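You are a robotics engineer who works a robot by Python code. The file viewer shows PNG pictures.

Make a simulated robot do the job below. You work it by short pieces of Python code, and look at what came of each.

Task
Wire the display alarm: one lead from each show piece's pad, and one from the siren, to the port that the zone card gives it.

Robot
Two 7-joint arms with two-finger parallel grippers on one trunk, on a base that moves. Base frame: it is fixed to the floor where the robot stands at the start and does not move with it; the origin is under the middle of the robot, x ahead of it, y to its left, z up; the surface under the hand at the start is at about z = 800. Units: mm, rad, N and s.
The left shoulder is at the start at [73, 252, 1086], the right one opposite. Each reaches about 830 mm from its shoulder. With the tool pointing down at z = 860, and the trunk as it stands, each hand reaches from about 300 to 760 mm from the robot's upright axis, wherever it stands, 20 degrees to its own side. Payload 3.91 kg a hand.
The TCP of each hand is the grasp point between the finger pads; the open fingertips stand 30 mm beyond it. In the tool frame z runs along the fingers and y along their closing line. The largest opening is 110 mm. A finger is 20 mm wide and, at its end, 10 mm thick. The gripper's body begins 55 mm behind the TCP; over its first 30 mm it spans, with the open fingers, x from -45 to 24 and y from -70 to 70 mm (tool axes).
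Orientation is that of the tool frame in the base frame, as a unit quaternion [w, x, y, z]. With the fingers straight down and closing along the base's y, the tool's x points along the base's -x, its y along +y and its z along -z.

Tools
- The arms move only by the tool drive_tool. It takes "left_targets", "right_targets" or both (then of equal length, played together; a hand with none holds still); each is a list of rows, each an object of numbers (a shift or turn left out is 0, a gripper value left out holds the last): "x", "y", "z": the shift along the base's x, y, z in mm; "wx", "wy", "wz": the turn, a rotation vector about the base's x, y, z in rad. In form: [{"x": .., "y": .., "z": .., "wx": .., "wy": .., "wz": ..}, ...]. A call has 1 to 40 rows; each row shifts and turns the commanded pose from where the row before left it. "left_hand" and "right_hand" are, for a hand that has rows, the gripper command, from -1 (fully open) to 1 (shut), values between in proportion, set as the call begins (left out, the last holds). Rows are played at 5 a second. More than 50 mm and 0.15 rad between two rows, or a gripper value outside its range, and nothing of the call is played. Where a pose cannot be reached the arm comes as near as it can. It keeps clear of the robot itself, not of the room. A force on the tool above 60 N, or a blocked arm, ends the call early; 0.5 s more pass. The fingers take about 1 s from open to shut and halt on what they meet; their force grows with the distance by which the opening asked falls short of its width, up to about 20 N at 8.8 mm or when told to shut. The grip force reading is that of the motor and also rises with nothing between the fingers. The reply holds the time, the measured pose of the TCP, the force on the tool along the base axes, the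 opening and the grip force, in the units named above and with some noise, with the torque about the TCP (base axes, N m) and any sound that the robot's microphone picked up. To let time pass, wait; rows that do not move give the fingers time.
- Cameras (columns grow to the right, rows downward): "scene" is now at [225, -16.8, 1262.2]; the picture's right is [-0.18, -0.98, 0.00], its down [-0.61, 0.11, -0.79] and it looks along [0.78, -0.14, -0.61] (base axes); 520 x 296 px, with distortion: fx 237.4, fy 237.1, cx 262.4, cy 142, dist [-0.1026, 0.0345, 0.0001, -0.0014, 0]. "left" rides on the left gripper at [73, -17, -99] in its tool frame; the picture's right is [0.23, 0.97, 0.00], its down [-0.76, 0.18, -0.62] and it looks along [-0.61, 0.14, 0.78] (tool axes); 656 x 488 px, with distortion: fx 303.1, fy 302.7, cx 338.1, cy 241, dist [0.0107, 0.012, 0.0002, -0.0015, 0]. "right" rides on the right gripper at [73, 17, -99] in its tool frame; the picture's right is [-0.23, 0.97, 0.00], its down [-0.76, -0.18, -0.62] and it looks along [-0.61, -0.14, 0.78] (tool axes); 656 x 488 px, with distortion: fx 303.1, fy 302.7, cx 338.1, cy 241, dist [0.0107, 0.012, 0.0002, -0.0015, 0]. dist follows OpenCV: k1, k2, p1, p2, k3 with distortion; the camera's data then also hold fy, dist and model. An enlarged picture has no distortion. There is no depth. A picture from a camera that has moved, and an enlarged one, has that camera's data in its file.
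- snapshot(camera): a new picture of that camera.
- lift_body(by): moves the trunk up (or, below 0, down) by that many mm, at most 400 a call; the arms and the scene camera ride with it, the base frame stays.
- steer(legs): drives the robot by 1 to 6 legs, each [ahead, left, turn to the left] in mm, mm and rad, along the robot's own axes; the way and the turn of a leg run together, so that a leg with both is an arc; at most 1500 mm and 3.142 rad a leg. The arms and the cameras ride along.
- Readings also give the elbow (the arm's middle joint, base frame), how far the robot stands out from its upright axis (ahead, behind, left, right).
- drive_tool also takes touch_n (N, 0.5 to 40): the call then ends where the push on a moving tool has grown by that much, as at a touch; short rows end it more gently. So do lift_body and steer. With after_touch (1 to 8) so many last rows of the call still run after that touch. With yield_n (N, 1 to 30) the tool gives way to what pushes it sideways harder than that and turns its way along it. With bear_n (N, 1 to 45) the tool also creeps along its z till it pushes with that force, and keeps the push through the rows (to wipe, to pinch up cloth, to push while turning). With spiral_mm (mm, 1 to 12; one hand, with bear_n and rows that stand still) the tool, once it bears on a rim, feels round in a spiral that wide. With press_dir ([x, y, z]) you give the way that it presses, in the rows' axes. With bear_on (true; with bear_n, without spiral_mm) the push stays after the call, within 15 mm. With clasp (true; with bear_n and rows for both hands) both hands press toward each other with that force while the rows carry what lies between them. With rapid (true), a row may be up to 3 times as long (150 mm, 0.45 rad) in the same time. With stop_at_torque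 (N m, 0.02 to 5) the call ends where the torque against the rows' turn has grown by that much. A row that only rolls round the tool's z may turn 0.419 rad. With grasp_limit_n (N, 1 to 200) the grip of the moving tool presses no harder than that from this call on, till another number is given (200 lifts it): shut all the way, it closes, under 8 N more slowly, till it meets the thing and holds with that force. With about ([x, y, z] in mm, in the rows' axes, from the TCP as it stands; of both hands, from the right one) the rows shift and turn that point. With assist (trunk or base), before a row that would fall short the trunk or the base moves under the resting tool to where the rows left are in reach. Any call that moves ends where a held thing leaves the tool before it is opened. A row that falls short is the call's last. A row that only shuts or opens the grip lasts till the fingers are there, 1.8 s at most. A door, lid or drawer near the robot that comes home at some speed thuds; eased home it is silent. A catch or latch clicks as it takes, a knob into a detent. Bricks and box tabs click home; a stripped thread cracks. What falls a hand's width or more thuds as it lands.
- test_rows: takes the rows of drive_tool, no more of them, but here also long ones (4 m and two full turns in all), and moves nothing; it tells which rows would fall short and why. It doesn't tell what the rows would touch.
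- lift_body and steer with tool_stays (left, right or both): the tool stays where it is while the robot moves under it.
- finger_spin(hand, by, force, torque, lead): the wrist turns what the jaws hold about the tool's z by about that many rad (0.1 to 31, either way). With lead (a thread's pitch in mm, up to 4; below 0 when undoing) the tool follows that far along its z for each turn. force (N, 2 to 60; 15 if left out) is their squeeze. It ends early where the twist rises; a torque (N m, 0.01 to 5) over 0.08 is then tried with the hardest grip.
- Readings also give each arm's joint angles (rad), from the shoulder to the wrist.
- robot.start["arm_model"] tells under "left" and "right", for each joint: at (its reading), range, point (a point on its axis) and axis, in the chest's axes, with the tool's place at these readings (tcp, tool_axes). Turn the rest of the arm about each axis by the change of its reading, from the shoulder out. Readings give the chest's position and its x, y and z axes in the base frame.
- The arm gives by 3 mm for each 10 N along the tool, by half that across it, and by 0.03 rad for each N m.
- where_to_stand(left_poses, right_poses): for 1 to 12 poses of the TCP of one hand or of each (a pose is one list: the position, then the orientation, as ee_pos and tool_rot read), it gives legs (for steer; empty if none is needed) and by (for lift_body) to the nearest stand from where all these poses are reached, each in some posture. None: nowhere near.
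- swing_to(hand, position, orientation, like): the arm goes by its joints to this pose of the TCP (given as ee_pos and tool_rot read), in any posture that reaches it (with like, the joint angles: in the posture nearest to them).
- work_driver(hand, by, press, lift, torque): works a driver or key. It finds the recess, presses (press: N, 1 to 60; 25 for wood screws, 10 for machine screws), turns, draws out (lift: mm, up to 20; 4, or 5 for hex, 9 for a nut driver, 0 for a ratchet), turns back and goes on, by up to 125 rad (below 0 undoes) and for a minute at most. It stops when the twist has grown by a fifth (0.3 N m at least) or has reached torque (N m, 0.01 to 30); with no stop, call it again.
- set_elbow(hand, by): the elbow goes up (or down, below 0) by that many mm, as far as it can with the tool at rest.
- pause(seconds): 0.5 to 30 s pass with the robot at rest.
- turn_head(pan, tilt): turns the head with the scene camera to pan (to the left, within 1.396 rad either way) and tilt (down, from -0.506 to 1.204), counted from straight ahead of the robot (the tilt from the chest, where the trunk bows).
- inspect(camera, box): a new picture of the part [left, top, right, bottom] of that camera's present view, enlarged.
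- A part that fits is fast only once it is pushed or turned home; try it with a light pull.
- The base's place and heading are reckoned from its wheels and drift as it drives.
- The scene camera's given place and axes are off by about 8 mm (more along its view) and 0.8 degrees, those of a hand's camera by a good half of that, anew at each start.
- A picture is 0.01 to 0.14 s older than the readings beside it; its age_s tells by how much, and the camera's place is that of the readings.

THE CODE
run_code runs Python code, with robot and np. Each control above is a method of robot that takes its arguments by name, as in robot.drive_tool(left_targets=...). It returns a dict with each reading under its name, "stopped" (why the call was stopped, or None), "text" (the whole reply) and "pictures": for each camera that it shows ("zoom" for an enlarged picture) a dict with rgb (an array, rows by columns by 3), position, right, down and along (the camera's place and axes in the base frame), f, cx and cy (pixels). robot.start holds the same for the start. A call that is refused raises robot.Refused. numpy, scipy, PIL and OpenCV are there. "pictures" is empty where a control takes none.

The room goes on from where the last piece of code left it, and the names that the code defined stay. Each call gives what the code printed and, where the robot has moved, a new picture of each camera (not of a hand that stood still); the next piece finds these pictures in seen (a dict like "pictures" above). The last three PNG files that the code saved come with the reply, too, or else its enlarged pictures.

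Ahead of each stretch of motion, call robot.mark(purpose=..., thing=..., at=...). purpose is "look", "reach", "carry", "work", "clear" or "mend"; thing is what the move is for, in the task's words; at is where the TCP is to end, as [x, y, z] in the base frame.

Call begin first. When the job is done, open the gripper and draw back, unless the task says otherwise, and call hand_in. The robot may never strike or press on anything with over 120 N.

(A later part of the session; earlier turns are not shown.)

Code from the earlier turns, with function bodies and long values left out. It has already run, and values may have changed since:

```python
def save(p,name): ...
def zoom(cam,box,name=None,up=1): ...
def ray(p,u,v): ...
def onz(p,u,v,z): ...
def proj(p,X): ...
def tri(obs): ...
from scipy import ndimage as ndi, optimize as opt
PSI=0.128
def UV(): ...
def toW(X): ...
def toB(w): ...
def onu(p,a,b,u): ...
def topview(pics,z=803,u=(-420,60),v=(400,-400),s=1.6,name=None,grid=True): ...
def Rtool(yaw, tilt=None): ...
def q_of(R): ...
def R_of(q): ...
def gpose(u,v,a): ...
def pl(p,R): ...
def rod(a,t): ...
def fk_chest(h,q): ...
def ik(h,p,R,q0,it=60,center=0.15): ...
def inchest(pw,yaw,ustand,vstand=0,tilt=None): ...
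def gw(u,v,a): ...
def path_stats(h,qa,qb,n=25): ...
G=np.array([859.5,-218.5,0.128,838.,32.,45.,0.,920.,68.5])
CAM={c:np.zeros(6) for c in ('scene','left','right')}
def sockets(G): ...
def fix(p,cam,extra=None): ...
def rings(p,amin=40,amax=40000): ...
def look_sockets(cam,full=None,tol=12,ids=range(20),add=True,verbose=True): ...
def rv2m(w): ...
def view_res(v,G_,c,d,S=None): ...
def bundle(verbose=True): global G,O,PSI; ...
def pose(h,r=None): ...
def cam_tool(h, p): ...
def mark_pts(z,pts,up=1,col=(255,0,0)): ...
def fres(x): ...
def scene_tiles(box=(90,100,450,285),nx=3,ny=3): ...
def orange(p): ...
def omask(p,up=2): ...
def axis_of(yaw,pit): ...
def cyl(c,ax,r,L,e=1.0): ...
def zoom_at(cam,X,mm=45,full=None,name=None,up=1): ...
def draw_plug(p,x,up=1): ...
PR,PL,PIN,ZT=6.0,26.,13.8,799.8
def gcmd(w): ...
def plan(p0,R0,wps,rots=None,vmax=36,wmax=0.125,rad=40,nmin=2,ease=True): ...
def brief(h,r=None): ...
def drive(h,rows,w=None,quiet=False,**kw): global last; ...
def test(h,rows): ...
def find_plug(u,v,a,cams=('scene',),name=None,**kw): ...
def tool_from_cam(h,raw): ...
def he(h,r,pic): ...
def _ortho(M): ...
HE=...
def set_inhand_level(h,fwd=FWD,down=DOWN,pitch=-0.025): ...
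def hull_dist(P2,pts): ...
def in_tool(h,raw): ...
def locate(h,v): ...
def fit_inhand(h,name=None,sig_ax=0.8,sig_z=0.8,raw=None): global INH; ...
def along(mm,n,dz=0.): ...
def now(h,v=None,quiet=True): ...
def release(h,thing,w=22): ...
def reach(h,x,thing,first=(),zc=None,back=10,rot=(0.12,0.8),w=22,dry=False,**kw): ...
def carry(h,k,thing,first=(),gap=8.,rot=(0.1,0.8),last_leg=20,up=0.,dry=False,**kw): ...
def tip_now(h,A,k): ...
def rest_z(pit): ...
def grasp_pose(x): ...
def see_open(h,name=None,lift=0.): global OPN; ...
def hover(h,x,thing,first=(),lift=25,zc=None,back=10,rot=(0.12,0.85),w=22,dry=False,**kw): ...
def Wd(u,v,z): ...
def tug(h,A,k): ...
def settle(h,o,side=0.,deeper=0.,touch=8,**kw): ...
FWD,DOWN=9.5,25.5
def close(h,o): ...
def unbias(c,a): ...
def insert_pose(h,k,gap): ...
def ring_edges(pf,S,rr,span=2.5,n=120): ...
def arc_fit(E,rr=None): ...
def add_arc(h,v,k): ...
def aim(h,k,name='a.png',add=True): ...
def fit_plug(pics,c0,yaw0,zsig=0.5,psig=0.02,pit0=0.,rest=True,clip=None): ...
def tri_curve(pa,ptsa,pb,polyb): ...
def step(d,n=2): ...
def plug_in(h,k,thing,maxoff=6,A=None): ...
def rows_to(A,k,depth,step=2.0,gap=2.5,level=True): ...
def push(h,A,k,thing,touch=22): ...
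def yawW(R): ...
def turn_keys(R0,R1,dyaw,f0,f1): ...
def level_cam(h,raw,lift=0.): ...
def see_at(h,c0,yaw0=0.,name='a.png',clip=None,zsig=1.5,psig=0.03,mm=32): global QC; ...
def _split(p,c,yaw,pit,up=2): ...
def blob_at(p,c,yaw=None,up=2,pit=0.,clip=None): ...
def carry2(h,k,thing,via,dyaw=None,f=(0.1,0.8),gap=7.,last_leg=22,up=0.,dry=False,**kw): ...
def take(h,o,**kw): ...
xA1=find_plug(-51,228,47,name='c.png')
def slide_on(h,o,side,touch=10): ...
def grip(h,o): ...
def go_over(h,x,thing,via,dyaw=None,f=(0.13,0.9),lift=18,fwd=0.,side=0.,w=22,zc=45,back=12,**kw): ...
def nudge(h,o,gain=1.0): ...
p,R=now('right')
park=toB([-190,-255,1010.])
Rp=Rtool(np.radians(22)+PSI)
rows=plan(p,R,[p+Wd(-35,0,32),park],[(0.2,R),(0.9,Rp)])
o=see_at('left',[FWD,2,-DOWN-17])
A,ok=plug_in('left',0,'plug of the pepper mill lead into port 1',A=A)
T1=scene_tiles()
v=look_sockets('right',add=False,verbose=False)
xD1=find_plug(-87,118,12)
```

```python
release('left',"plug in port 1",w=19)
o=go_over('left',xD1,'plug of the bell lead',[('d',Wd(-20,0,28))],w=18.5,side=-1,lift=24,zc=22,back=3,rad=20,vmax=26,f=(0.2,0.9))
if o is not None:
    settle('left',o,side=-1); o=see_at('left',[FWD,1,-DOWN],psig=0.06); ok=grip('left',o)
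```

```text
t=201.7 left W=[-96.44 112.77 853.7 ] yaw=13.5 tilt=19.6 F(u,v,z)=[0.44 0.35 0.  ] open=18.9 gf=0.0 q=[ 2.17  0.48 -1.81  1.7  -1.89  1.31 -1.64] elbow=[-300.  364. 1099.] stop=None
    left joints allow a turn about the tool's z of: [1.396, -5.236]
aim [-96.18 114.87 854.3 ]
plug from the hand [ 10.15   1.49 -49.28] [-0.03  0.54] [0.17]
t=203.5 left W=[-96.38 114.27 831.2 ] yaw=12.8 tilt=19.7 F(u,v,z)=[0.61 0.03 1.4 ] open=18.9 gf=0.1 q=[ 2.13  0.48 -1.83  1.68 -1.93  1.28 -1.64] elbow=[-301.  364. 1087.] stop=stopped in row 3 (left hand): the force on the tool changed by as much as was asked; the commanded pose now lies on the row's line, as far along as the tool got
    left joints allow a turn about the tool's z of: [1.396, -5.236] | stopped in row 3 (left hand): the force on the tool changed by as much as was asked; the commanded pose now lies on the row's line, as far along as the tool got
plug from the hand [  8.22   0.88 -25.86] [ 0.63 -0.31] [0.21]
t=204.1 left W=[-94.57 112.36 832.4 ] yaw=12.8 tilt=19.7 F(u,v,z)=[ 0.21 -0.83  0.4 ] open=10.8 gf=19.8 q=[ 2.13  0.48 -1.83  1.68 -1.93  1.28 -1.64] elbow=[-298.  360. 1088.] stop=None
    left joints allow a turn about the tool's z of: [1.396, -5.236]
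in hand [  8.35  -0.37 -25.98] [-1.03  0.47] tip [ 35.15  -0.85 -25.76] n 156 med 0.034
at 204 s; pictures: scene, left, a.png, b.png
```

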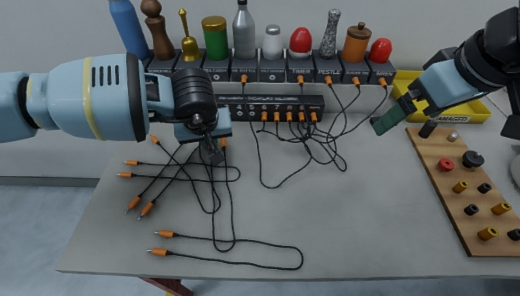

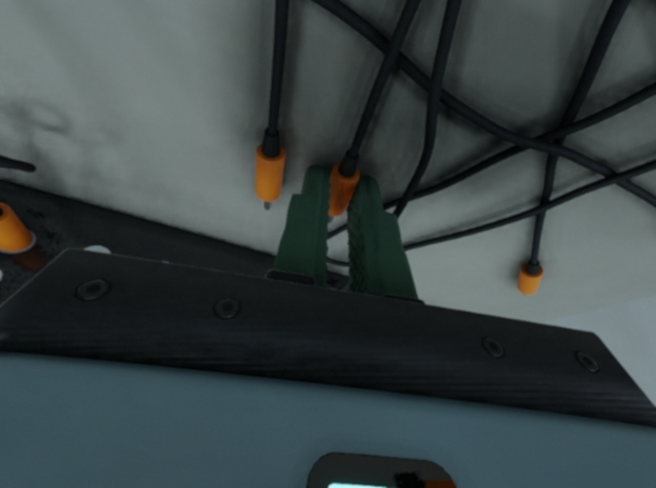

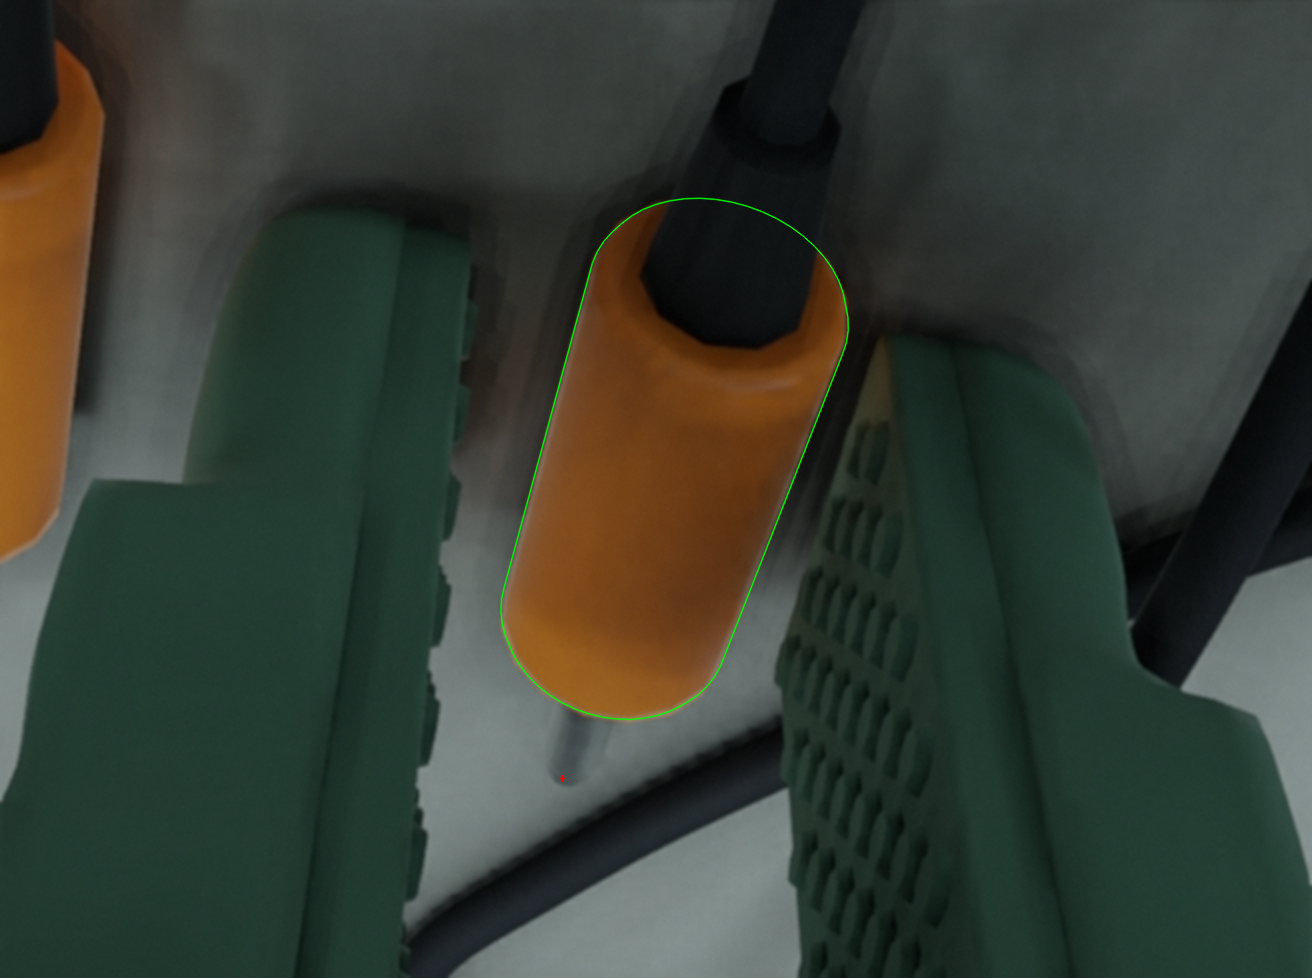

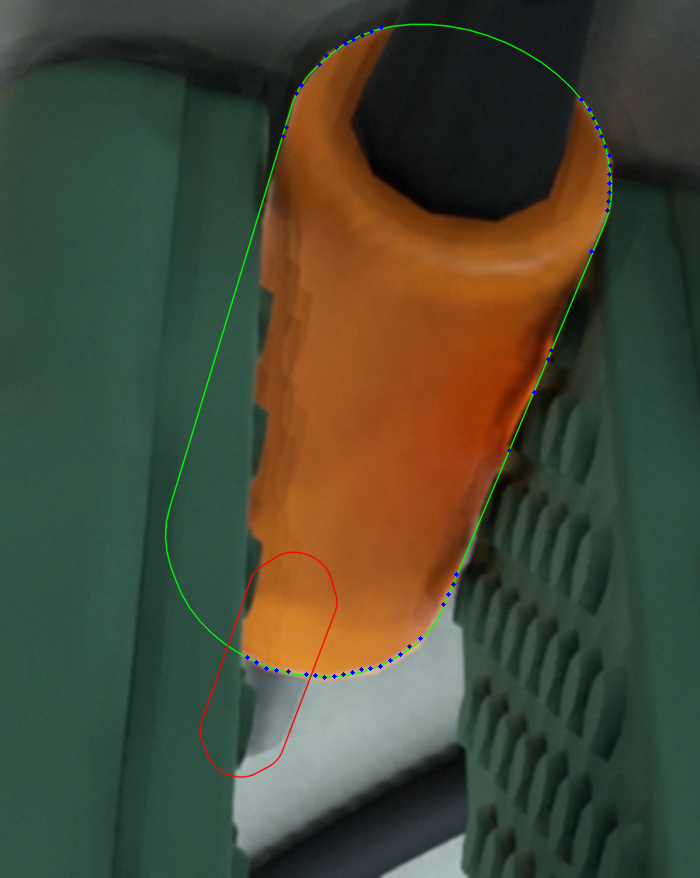

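```python
ok=carry2('left',12,"plug of the bell lead to the bell's pad",[('d',Wd(0,0,45)),[-60,163,925.]],f=(0.1,0.75),vmax=26,rad=35,last_leg=20)
if ok: A,ok=plug_in('left',12,"plug into the bell's pad")
T1=scene_tiles(); _=topview(T1,z=803,name='b.png')
```

```text
t=206.4 left W=[ -3.01 173.27 940.5 ] yaw=1.1 tilt=21.2 F(u,v,z)=[ 0.1  -0.01 -1.2 ] open=10.8 gf=20.0 q=[ 2.24  0.52 -1.71  1.36 -1.72  1.28 -2.27] elbow=[-308.  375. 1123.] stop=None
    left joints allow a turn about the tool's z of: [0.698, -5.76]
aim [ -4.22 172.78 939.6 ]
arc [-3.54  2.93] 21
in hand [  9.08  -0.29 -26.54] [-1.23  1.53] tip [ 35.86  -0.87 -25.82] n 175 med 0.041
view corr [ 3.53 -1.84 -0.54] [-0.02 -0.12 -0.06] rms 0.019 n 5
tip-socket [-7.29  2.66  0.01] axis yaw,pitch [0.02 1.18] rings [1, 2, 10, 11, 13]
arc [-4.49  2.18] 24
in hand [  9.06  -0.28 -26.53] [-1.14  1.41] tip [ 35.84  -0.82 -25.87] n 172 med 0.04
view corr [ 4.3  -1.21 -0.47] [ 0.05 -0.11 -0.01] rms 0.016 n 5
tip-socket [-4.71 -0.06 -1.44] axis yaw,pitch [-0.35  0.01] rings [1, 2, 10, 11, 13]
t=208.9 left W=[  8.83 170.27 942.7 ] yaw=0.9 tilt=19.4 F(u,v,z)=[-3.41 -1.74 -0.6 ] open=10.8 gf=20.1 q=[ 2.24  0.47 -1.69  1.24 -1.68  1.3  -2.34] elbow=[-297.  357. 1125.] stop=None
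    left joints allow a turn about the tool's z of: [0.524, -5.411]
tip-socket [ 4.94 -0.28  1.15] rings 4
t=210.3 left W=[ 19.44 169.71 941.8 ] yaw=0.6 tilt=18.6 F(u,v,z)=[-19.27  -1.41   0.2 ] open=10.8 gf=20.5 q=[ 2.23  0.43 -1.69  1.15 -1.66  1.31 -2.4 ] elbow=[-295.  346. 1122.] stop=None
    left joints allow a turn about the tool's z of: [0.524, -5.411] | heard: snap
tip-socket [14.12 -0.22  0.74] rings 3
pull 3.8 N []
tip-socket [14.13 -0.23  0.84] rings 3
at 211 s; pictures: scene, left, a.png, b.png
```

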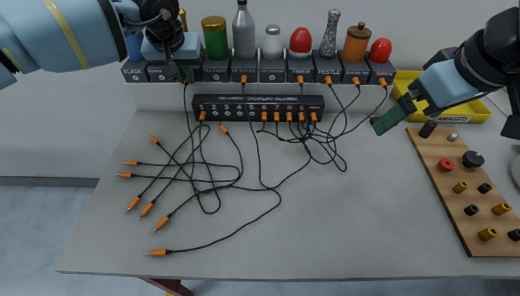

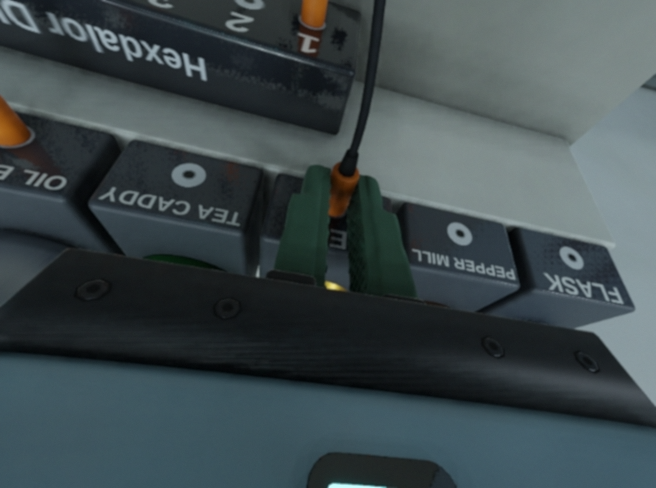

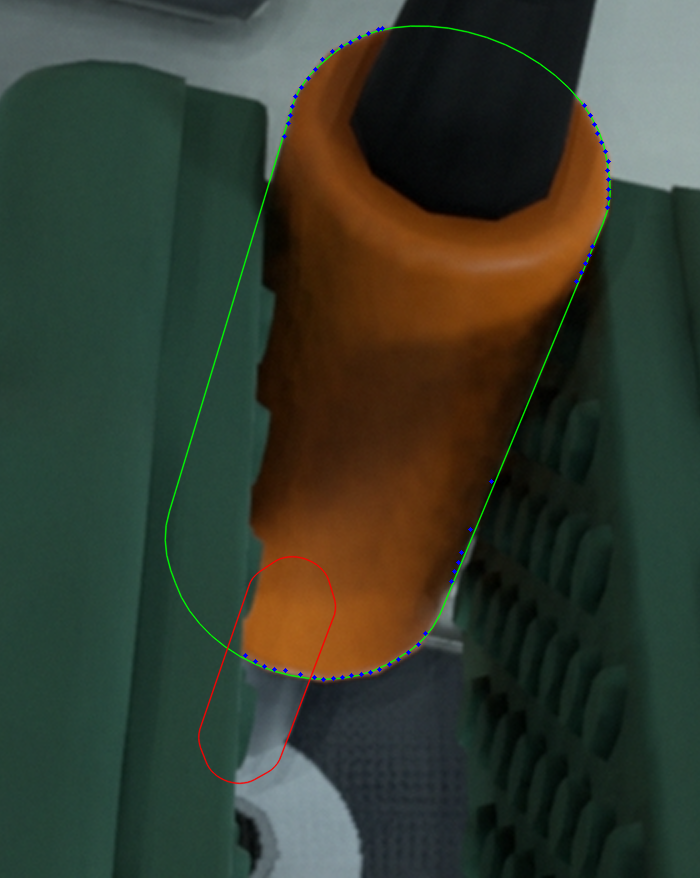

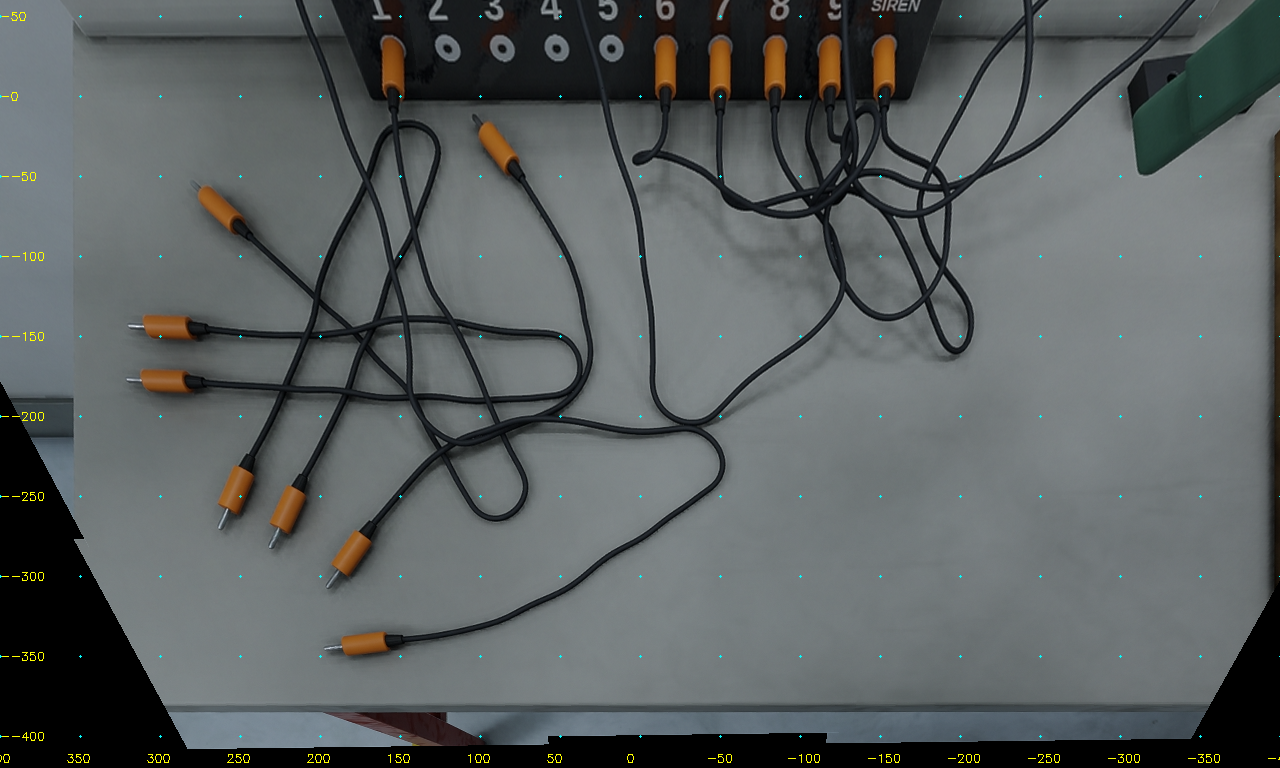

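```python
xD2=find_plug(-32,88,33,name='c.png')
def body_clear(p,R,pads):
    """least distance from the gripper's body box to the rigid part of plugs in these pads"""
    U,V=UV(); out=[]
    for k in pads:
        S=sockets(G)[k]; P=np.array([S-U*t for t in np.linspace(0,36,19)]); rad=np.where(np.linspace(0,36,19)<26.5,6,4)
        L=(P-p)@R; lo,hi=np.array([-45,-70,-120]),np.array([24,70,-55])
        out.append(round(float((np.linalg.norm(np.maximum(np.maximum(lo-L,L-hi),0),axis=1)-rad).min()),1))
    return out
for a in (33,26,22,19):
    xs=xD2.copy(); xs[3]=np.radians(a)+PSI; print(a,body_clear(*grasp_pose(xs),[12,14]))
set_inhand_level('left',FWD,DOWN,0.03)
print('ports',[(k,body_clear(*insert_pose('left',k,-PIN),[12,13,14,15])) for k in (1,2,3,4)])
```

```text
plug [-34.41  88.05 804.79] [37.83 -0.1 ] [0.29]
33 [62.4, -4.0]
26 [56.0, -1.0]
22 [51.8, 3.2]
19 [48.6, 6.3]
ports [(1, [4.7, 4.7, 7.5, 72.1]), (2, [20.2, 4.7, 4.7, 41.1]), (3, [50.7, 4.7, 4.7, 11.2]), (4, [82.0, 15.6, 4.7, 4.7])]
at 211 s; pictures: c.png
```

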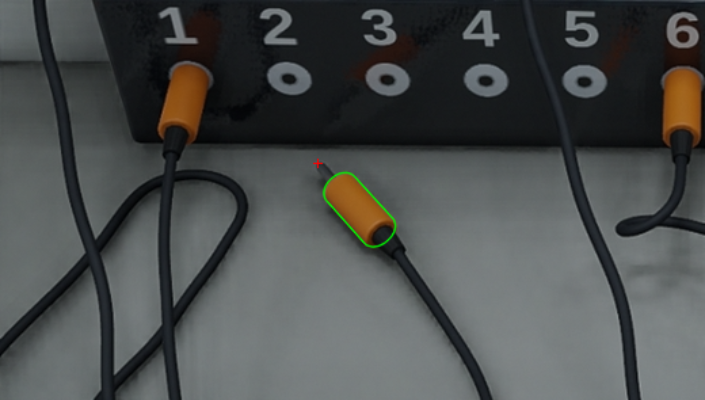

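```python
xs=xD2.copy(); xs[3]=np.radians(29)+PSI
release('left',"plug in the bell's pad",w=20)
p,R=now('left'); pg,Rg=grasp_pose(xs); ph=pg+[0,0,18]-4*axis_of(xs[3],0)
rows=plan(p,R,[p+Wd(-32,0,26),toB([-70,105,945.]),ph+Wd(-18,0,30),ph],[(0.3,R),(0.85,Rg)],vmax=30)
robot.mark(purpose='reach',thing='other plug of the bell lead',at=pg.tolist())
drive('left',rows,w=24); print('aim',toW(ph))
o=see_at('left',[FWD+4,0,-DOWN-18],yaw0=0.15)
_=zoom('right',[480,170,656,300],'b.png',1.5)
```

```text
t=215.0 left W=[-45.69  81.06 848.2 ] yaw=29.2 tilt=19.5 F(u,v,z)=[-0.48  0.25  0.  ] open=24.0 gf=0.1 q=[ 2.12  0.27 -1.78  1.35 -1.86  1.39 -1.52] elbow=[-274.  295. 1086.] stop=None
    left joints allow a turn about the tool's z of: [1.396, -5.061]
aim [-46.22  81.51 848.3 ]
plug from the hand [ 13.55  -1.02 -42.63] [8.79 1.23] [0.2]
at 215 s; pictures: scene, left, a.png, b.png
```

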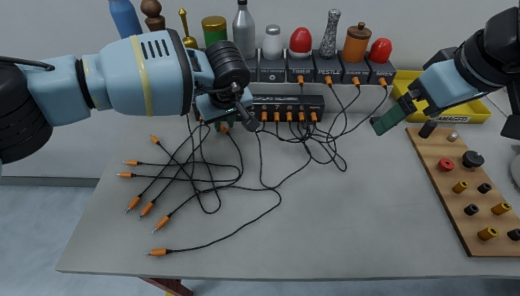

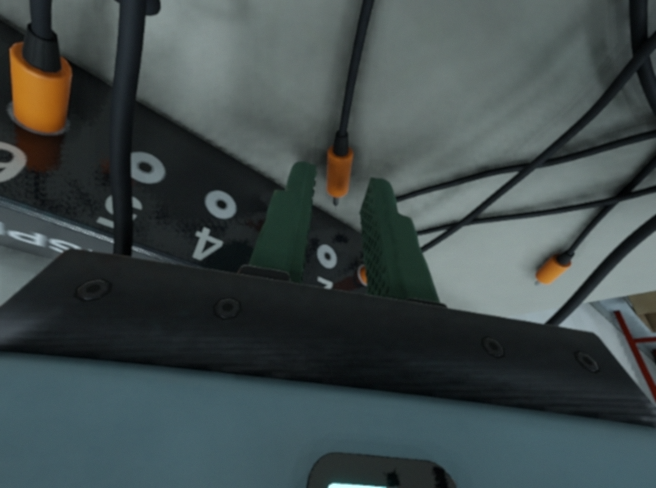

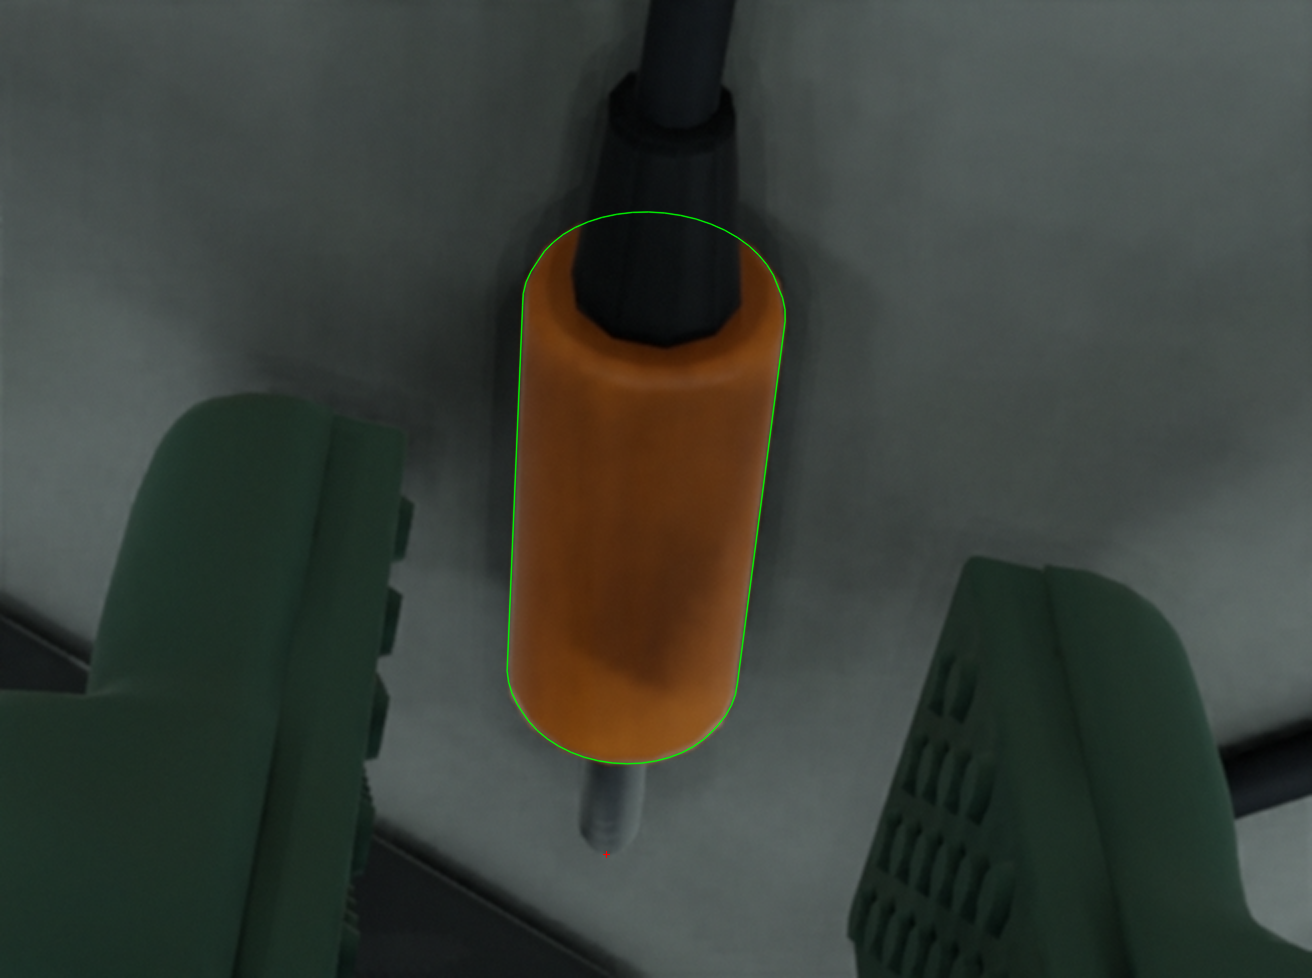

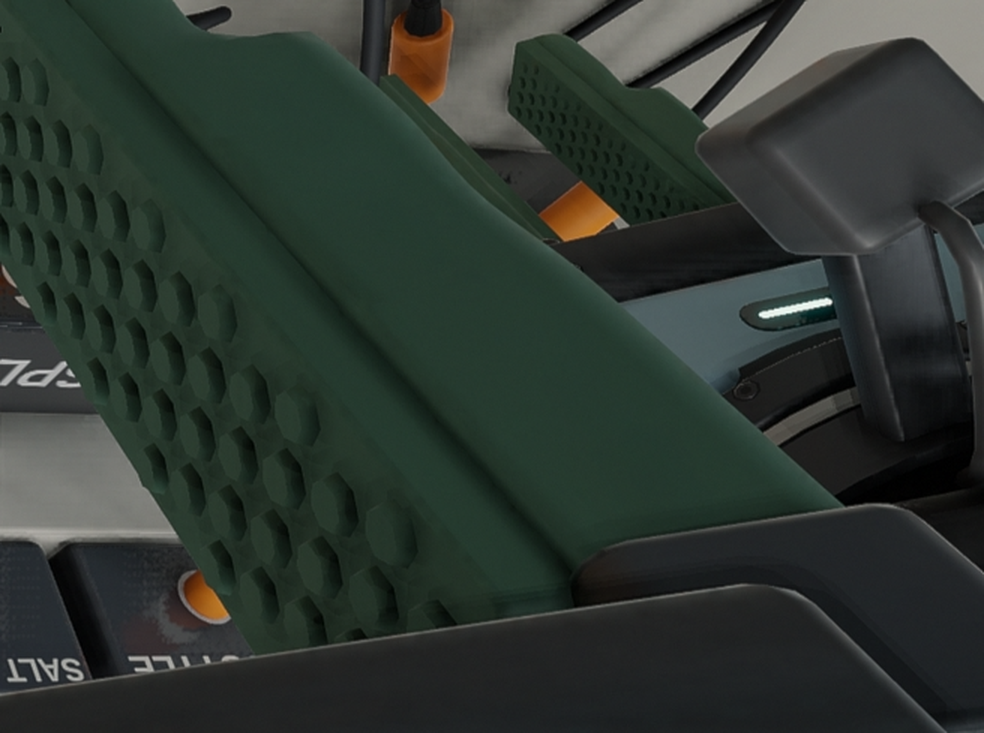

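```python
settle('left',(o[0]-[0.7,0,0],0.01,0),touch=7); o=see_at('left',[FWD,0,-DOWN],yaw0=0.15,psig=0.06); ok=grip('left',o)
if ok: ok=carry2('left',4,'other plug of the bell lead to port 5',[('d',Wd(-14,-6,26)),[-70,35,860.]],f=(0.1,0.65),vmax=20,rad=20,last_leg=16,up=1)
if ok: A=aim('left',4)
```

```text
t=216.1 left W=[-43.4   79.91 831.5 ] yaw=29.2 tilt=19.6 F(u,v,z)=[0.3  1.78 1.7 ] open=23.6 gf=0.0 q=[ 2.09  0.26 -1.79  1.32 -1.88  1.36 -1.52] elbow=[-274.  292. 1078.] stop=None
    left joints allow a turn about the tool's z of: [1.396, -4.887]
plug from the hand [ 10.92   0.37 -25.89] [8.62 0.35] [0.22]
t=216.6 left W=[-44.25  79.5  830.7 ] yaw=29.3 tilt=19.6 F(u,v,z)=[ 0.75 -1.39  2.  ] open=10.7 gf=20.3 q=[ 2.09  0.26 -1.79  1.32 -1.88  1.36 -1.52] elbow=[-274.  292. 1078.] stop=None
    left joints allow a turn about the tool's z of: [1.396, -4.887]
in hand [ 11.91  -0.47 -26.07] [-0.85  1.73] tip [ 38.69  -0.87 -25.27] n 151 med 0.029
t=218.8 left W=[-46.56  16.07 856.7 ] yaw=0.9 tilt=19.7 F(u,v,z)=[-0.65 -0.43 -0.8 ] open=10.7 gf=20.2 q=[ 2.13  0.2  -1.77  1.33 -1.83  1.25 -1.94] elbow=[-272.  272. 1088.] stop=None
    left joints allow a turn about the tool's z of: [1.047, -5.411]
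aim [-47.14  16.29 855.85]
arc [-3.99  2.09] 21
in hand [ 12.52  -0.29 -26.55] [-0.51  2.67] tip [ 39.29  -0.53 -25.31] n 131 med 0.032
view corr [ 3.98 -0.92  0.23] [-0.01 -0.02 -0.02] rms 0.018 n 2
tip-socket [-7.56  1.8   0.48] axis yaw,pitch [0.52 0.75] rings [1, 2]
at 219 s; pictures: scene, left, b.png, a.png
```

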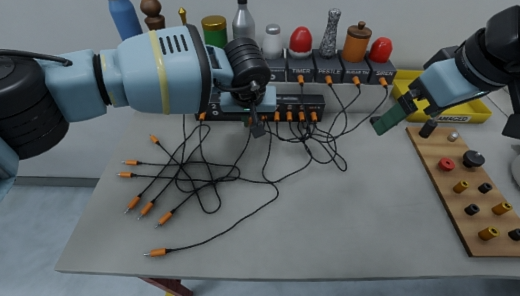

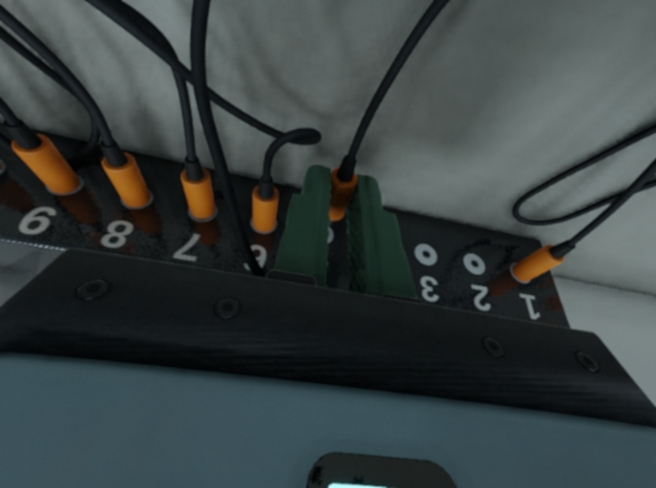

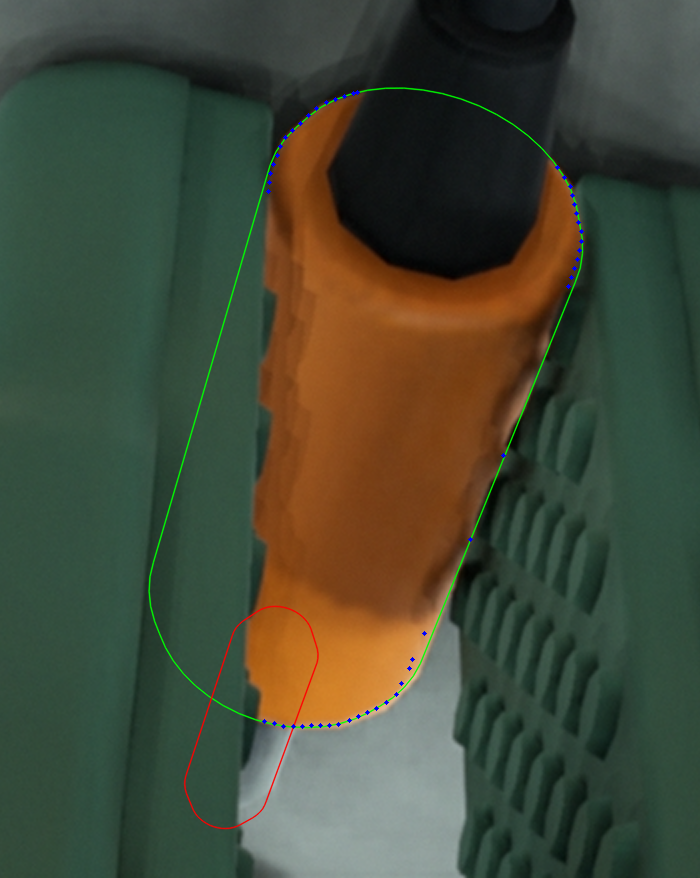

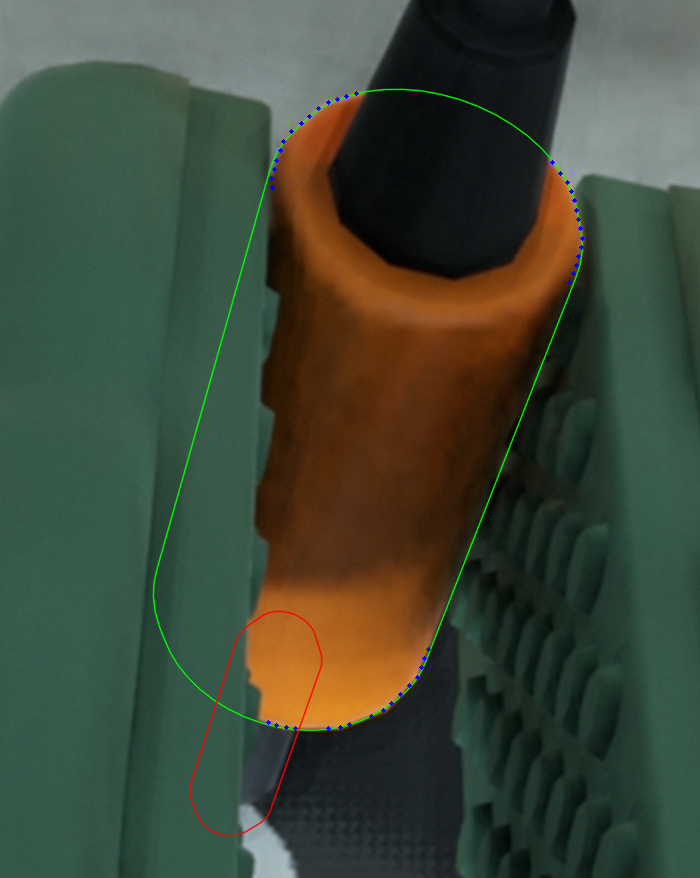

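```python
LASTD={'left':np.array([3.6,-1.4,0,0,0,0.]),'right':np.zeros(6)}
def view_d(h,v):
    d0=LASTD[h]*np.array([1,1,1,0,0,0])
    if len(v['ids'])==0: return d0,None
    s=opt.least_squares(lambda d:np.r_[(view_res(v,G,CAM[h],d)[0]/0.08).ravel(),(d-d0)/np.array([1.5,1.5,1.5,.002,.002,.002])],d0,x_scale=[1,1,1,.002,.002,.002],loss='soft_l1')
    return s.x,s
def locate(h,v):
    d,s=view_d(h,v); Rc=rv2m(d[3:])@v['R']; pos=v['pos']+v['R'].T@d[:3]
    t,Rt=HE[h]; R=_ortho(Rc.T@Rt.T)
    if s is not None: print('view corr',d[:3],np.degrees(d[3:]),'rms',round(float(np.sqrt((s.fun[:-6]**2).mean())*0.08),3),'n',len(v['ids']))
    return pos-R@t,R
def now(h,v=None):
    import io,contextlib
    v=look_sockets(h,add=False,verbose=False) if v is None else v
    with contextlib.redirect_stdout(io.StringIO()): pt,Rt_=locate(h,v)
    return pt,Rt_
def add_arc(h,v,k):
    if k in v['ids']: return v
    S=sockets(G)[k]; U,V=UV(); z0=zoom_at(h,S,mm=15)
    if z0 is None: return v
    d,_=view_d(h,v); zz=dict(z0); Rz=np.array([z0['right'],z0['down'],z0['along']])
    zz['position']=z0['position']+Rz.T@d[:3]; zz['right'],zz['down'],zz['along']=rv2m(d[3:])@Rz
    E=ring_edges(zz,S,7.05,span=3.5)
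    if len(E)<20: return v
    P=np.c_[E[:,1]*np.cos(E[:,0]),E[:,1]*np.sin(E[:,0])]
    g=np.arange(-3,3.1,0.2); C=np.stack(np.meshgrid(g,g),-1).reshape(-1,2)
    cnt=(np.abs(np.linalg.norm(P[None]-C[:,None],axis=2)-7.05)<0.15).sum(1)
    s=opt.least_squares(lambda x:np.linalg.norm(P-x,axis=1)-7.05,C[np.argmax(cnt)],loss='cauchy',f_scale=0.08); n=(np.abs(s.fun)<0.12).sum()
    print('arc',s.x,n)
    if n<28: return v
    px=proj(zz,S+V*s.x[0]+[0,0,s.x[1]])[0]; xy=[(px[0]-zz['cx'])/zz['f'],(px[1]-zz['cy'])/zz['f']]
    w=dict(v); w['ids']=np.r_[v['ids'],k].astype(int); w['xy']=np.vstack([v['xy'].reshape(-1,2),xy]); return w
A,ok=plug_in('left',4,'other plug of the bell lead into port 5')
T1=scene_tiles(); _=topview(T1,z=803,name='b.png')
```

```text
arc [ 0. -0.] 33
in hand [ 12.49  -0.29 -26.54] [-0.49  2.62] tip [ 39.26  -0.52 -25.31] n 134 med 0.029
view corr [ 4.05 -1.05  0.17] [ 0.01 -0.   -0.03] rms 0.01 n 3
tip-socket [-7.57  1.81  0.45] axis yaw,pitch [0.53 0.73] rings [1, 2, 4]
arc [ 0.11 -0.11] 44
in hand [ 12.49  -0.29 -26.54] [-0.5   2.62] tip [ 39.26  -0.53 -25.31] n 124 med 0.031
view corr [ 3.72 -0.96 -0.85] [ 0.   -0.01  0.03] rms 0.015 n 3
tip-socket [-3.22 -0.19  0.22] axis yaw,pitch [-0.04  0.05] rings [1, 2, 4]
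t=221.8 left W=[-37.2   14.25 855.9 ] yaw=0.4 tilt=18.2 F(u,v,z)=[-3.27  0.46  0.6 ] open=10.7 gf=19.6 q=[ 2.12  0.17 -1.76  1.26 -1.79  1.26 -2.01] elbow=[-271.  258. 1085.] stop=stopped in row 7 (left hand): the force on the tool changed by as much as was asked; the commanded pose now lies on the row's line, as far along as the tool got
    left joints allow a turn about the tool's z of: [0.873, -5.411] | stopped in row 7 (left hand): the force on the tool changed by as much as was asked; the commanded pose now lies on the row's line, as far along as the tool got
tip-socket [ 0.34  0.31 -0.99] rings 2
ON THE RIM
NO SNAP
at 222 s; pictures: scene, left, a.png, b.png
```

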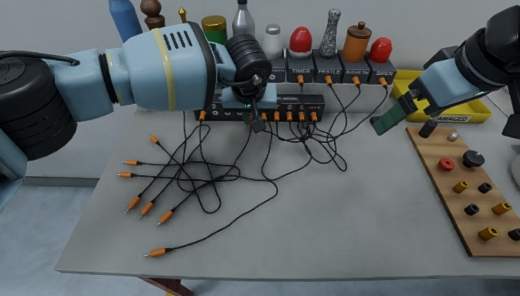

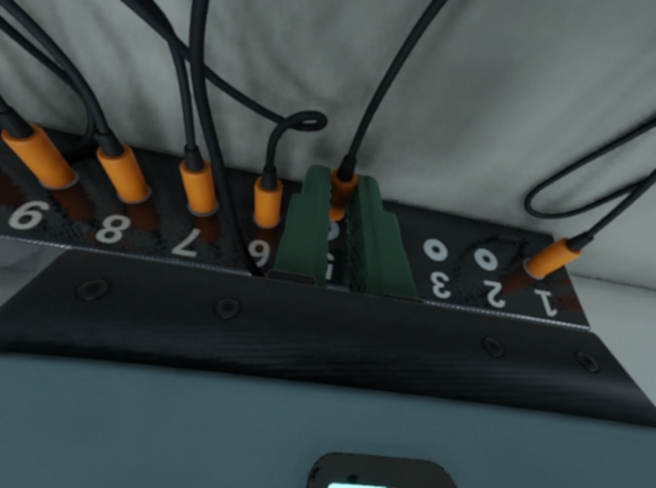

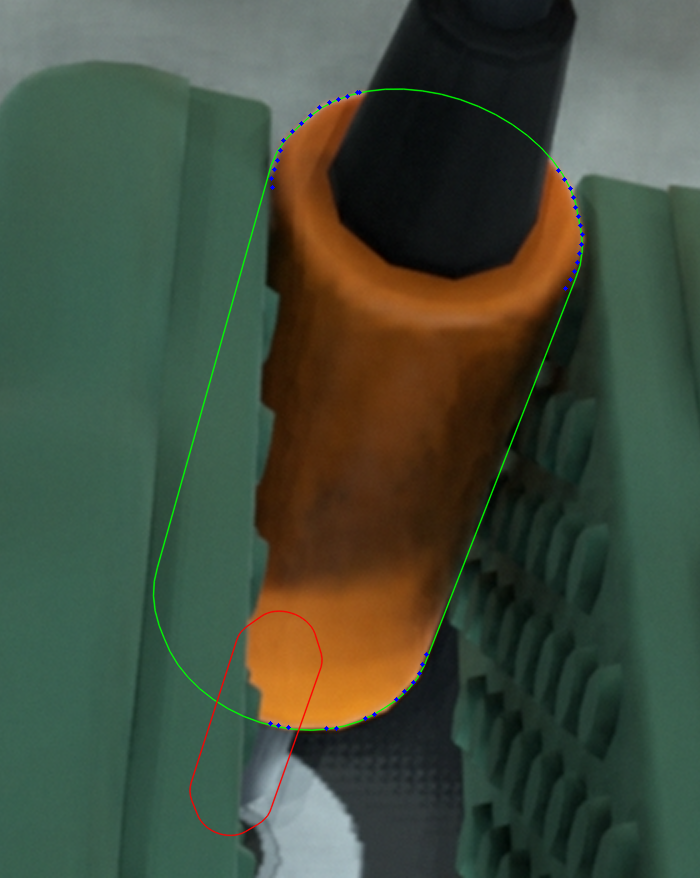

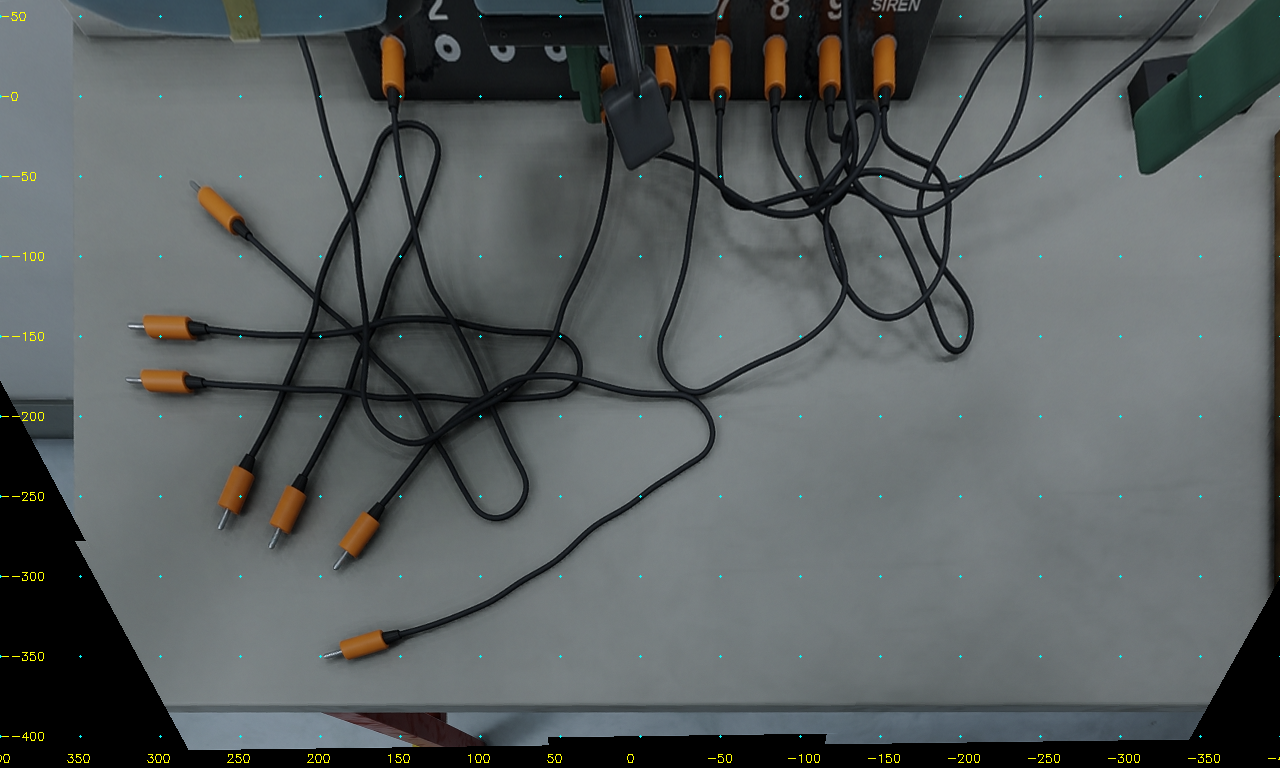

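```python
import inspect as _i
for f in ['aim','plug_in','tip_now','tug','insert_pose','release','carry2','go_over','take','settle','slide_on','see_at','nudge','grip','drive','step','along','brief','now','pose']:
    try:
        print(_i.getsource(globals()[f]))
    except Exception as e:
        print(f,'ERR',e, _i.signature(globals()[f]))
```

```text
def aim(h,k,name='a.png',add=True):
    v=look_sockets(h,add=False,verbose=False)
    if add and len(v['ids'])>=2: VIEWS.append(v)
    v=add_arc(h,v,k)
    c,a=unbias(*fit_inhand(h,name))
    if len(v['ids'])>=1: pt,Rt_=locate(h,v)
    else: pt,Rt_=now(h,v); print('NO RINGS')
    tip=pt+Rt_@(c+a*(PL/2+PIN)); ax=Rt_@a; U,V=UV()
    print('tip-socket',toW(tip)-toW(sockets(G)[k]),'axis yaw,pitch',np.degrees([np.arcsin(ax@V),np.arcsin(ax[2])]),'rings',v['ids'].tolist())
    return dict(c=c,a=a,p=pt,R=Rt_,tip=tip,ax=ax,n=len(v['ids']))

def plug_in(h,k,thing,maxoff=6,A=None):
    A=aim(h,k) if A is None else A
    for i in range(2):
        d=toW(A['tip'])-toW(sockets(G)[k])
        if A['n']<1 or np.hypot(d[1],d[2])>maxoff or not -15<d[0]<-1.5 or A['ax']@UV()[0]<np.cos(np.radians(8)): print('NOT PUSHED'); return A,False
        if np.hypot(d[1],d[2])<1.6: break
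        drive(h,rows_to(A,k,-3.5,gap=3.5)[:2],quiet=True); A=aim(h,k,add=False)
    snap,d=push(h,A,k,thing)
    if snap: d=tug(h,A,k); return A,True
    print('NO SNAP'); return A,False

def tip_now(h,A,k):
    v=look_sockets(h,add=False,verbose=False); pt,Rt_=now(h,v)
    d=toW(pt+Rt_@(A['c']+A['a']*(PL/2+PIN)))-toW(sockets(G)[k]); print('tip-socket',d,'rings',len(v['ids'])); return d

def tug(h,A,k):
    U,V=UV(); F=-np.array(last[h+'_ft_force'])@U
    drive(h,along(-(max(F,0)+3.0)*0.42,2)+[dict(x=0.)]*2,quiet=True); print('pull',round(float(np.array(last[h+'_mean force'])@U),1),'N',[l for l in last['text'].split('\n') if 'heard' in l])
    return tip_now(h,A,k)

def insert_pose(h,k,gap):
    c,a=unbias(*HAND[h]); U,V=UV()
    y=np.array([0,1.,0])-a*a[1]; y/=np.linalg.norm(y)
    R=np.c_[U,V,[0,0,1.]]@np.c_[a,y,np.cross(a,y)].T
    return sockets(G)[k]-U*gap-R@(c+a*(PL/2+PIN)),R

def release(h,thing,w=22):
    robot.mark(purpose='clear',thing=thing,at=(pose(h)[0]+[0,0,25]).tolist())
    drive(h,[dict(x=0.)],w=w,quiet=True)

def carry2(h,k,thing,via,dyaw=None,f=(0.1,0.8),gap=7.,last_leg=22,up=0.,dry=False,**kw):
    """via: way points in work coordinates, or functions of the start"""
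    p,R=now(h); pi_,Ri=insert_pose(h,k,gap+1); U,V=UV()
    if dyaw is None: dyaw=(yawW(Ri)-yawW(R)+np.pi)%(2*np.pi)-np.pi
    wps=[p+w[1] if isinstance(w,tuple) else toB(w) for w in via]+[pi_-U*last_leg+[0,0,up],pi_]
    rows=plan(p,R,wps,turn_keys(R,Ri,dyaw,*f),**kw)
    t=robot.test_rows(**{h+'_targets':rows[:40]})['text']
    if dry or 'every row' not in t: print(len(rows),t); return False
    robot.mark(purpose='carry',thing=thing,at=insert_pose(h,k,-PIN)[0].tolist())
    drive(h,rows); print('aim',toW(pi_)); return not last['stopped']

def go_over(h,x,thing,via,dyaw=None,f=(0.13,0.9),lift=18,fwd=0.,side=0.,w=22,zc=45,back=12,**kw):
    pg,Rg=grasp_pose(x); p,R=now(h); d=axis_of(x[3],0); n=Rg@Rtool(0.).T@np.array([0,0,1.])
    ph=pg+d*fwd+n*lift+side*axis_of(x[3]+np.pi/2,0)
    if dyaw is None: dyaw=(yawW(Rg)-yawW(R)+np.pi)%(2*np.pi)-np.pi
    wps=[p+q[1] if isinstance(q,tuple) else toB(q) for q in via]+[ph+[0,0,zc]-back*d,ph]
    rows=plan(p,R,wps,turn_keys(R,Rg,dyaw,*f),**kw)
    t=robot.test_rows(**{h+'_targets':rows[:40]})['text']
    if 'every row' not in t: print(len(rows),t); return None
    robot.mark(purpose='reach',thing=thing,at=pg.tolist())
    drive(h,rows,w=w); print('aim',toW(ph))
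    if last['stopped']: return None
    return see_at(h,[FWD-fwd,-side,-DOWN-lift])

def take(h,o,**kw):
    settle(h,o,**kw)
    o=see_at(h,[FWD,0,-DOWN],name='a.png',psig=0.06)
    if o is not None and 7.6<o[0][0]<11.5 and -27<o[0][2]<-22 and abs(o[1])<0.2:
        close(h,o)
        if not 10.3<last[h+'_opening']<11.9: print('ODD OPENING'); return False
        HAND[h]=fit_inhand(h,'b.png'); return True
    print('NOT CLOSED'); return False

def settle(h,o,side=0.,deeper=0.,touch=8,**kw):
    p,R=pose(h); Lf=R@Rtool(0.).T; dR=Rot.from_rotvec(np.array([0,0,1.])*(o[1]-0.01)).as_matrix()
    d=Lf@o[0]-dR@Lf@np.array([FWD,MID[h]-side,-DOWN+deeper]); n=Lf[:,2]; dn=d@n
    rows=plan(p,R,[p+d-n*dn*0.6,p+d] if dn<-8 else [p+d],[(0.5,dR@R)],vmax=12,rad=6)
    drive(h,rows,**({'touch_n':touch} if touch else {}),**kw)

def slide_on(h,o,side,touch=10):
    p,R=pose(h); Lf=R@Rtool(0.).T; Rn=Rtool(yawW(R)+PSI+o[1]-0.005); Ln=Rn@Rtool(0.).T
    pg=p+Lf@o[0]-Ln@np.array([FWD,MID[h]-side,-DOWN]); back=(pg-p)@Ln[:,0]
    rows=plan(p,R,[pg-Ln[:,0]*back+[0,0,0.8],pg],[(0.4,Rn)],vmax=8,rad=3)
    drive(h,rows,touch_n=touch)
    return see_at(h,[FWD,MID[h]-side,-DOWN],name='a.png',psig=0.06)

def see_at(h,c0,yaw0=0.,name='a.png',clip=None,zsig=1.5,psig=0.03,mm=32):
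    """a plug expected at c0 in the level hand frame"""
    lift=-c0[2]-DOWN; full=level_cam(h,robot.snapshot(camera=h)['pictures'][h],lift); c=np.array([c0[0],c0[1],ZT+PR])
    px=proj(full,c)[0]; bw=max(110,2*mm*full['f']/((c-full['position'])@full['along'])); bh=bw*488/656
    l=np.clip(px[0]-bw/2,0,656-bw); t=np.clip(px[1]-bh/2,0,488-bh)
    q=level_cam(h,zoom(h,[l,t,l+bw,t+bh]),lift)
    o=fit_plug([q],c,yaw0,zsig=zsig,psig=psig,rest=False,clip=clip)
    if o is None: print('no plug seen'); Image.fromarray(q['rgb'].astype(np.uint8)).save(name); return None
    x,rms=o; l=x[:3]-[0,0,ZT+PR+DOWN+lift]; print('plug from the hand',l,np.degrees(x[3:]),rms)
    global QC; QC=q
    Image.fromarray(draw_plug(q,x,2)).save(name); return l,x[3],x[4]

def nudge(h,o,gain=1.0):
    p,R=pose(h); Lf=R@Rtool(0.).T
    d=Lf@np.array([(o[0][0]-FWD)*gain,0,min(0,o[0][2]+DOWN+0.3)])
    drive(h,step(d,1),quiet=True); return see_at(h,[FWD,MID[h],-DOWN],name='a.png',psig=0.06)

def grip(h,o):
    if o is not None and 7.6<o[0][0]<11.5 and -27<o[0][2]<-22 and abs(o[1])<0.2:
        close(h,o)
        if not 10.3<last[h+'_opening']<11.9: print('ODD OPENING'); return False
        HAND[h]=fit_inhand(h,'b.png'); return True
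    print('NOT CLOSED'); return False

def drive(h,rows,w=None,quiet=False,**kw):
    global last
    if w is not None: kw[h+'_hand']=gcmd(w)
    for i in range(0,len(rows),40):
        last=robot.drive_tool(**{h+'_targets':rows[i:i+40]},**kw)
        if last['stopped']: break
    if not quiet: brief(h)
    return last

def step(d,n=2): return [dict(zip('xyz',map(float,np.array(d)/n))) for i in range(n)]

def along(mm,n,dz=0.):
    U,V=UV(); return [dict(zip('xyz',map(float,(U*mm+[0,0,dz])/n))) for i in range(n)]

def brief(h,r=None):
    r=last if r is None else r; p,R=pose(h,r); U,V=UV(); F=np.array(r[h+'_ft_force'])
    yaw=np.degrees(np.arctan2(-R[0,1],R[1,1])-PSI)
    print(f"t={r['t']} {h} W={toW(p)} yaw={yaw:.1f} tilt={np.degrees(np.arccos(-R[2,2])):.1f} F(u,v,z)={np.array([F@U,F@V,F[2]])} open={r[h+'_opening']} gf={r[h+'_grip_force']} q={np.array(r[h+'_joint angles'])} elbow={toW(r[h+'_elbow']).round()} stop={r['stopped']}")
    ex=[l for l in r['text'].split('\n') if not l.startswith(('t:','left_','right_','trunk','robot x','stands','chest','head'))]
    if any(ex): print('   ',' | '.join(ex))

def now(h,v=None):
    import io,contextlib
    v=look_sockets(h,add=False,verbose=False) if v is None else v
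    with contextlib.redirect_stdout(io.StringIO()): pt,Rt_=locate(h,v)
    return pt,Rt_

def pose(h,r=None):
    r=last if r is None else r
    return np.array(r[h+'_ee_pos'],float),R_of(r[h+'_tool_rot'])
at 222 s; pictures: none, as the robot has not moved
```

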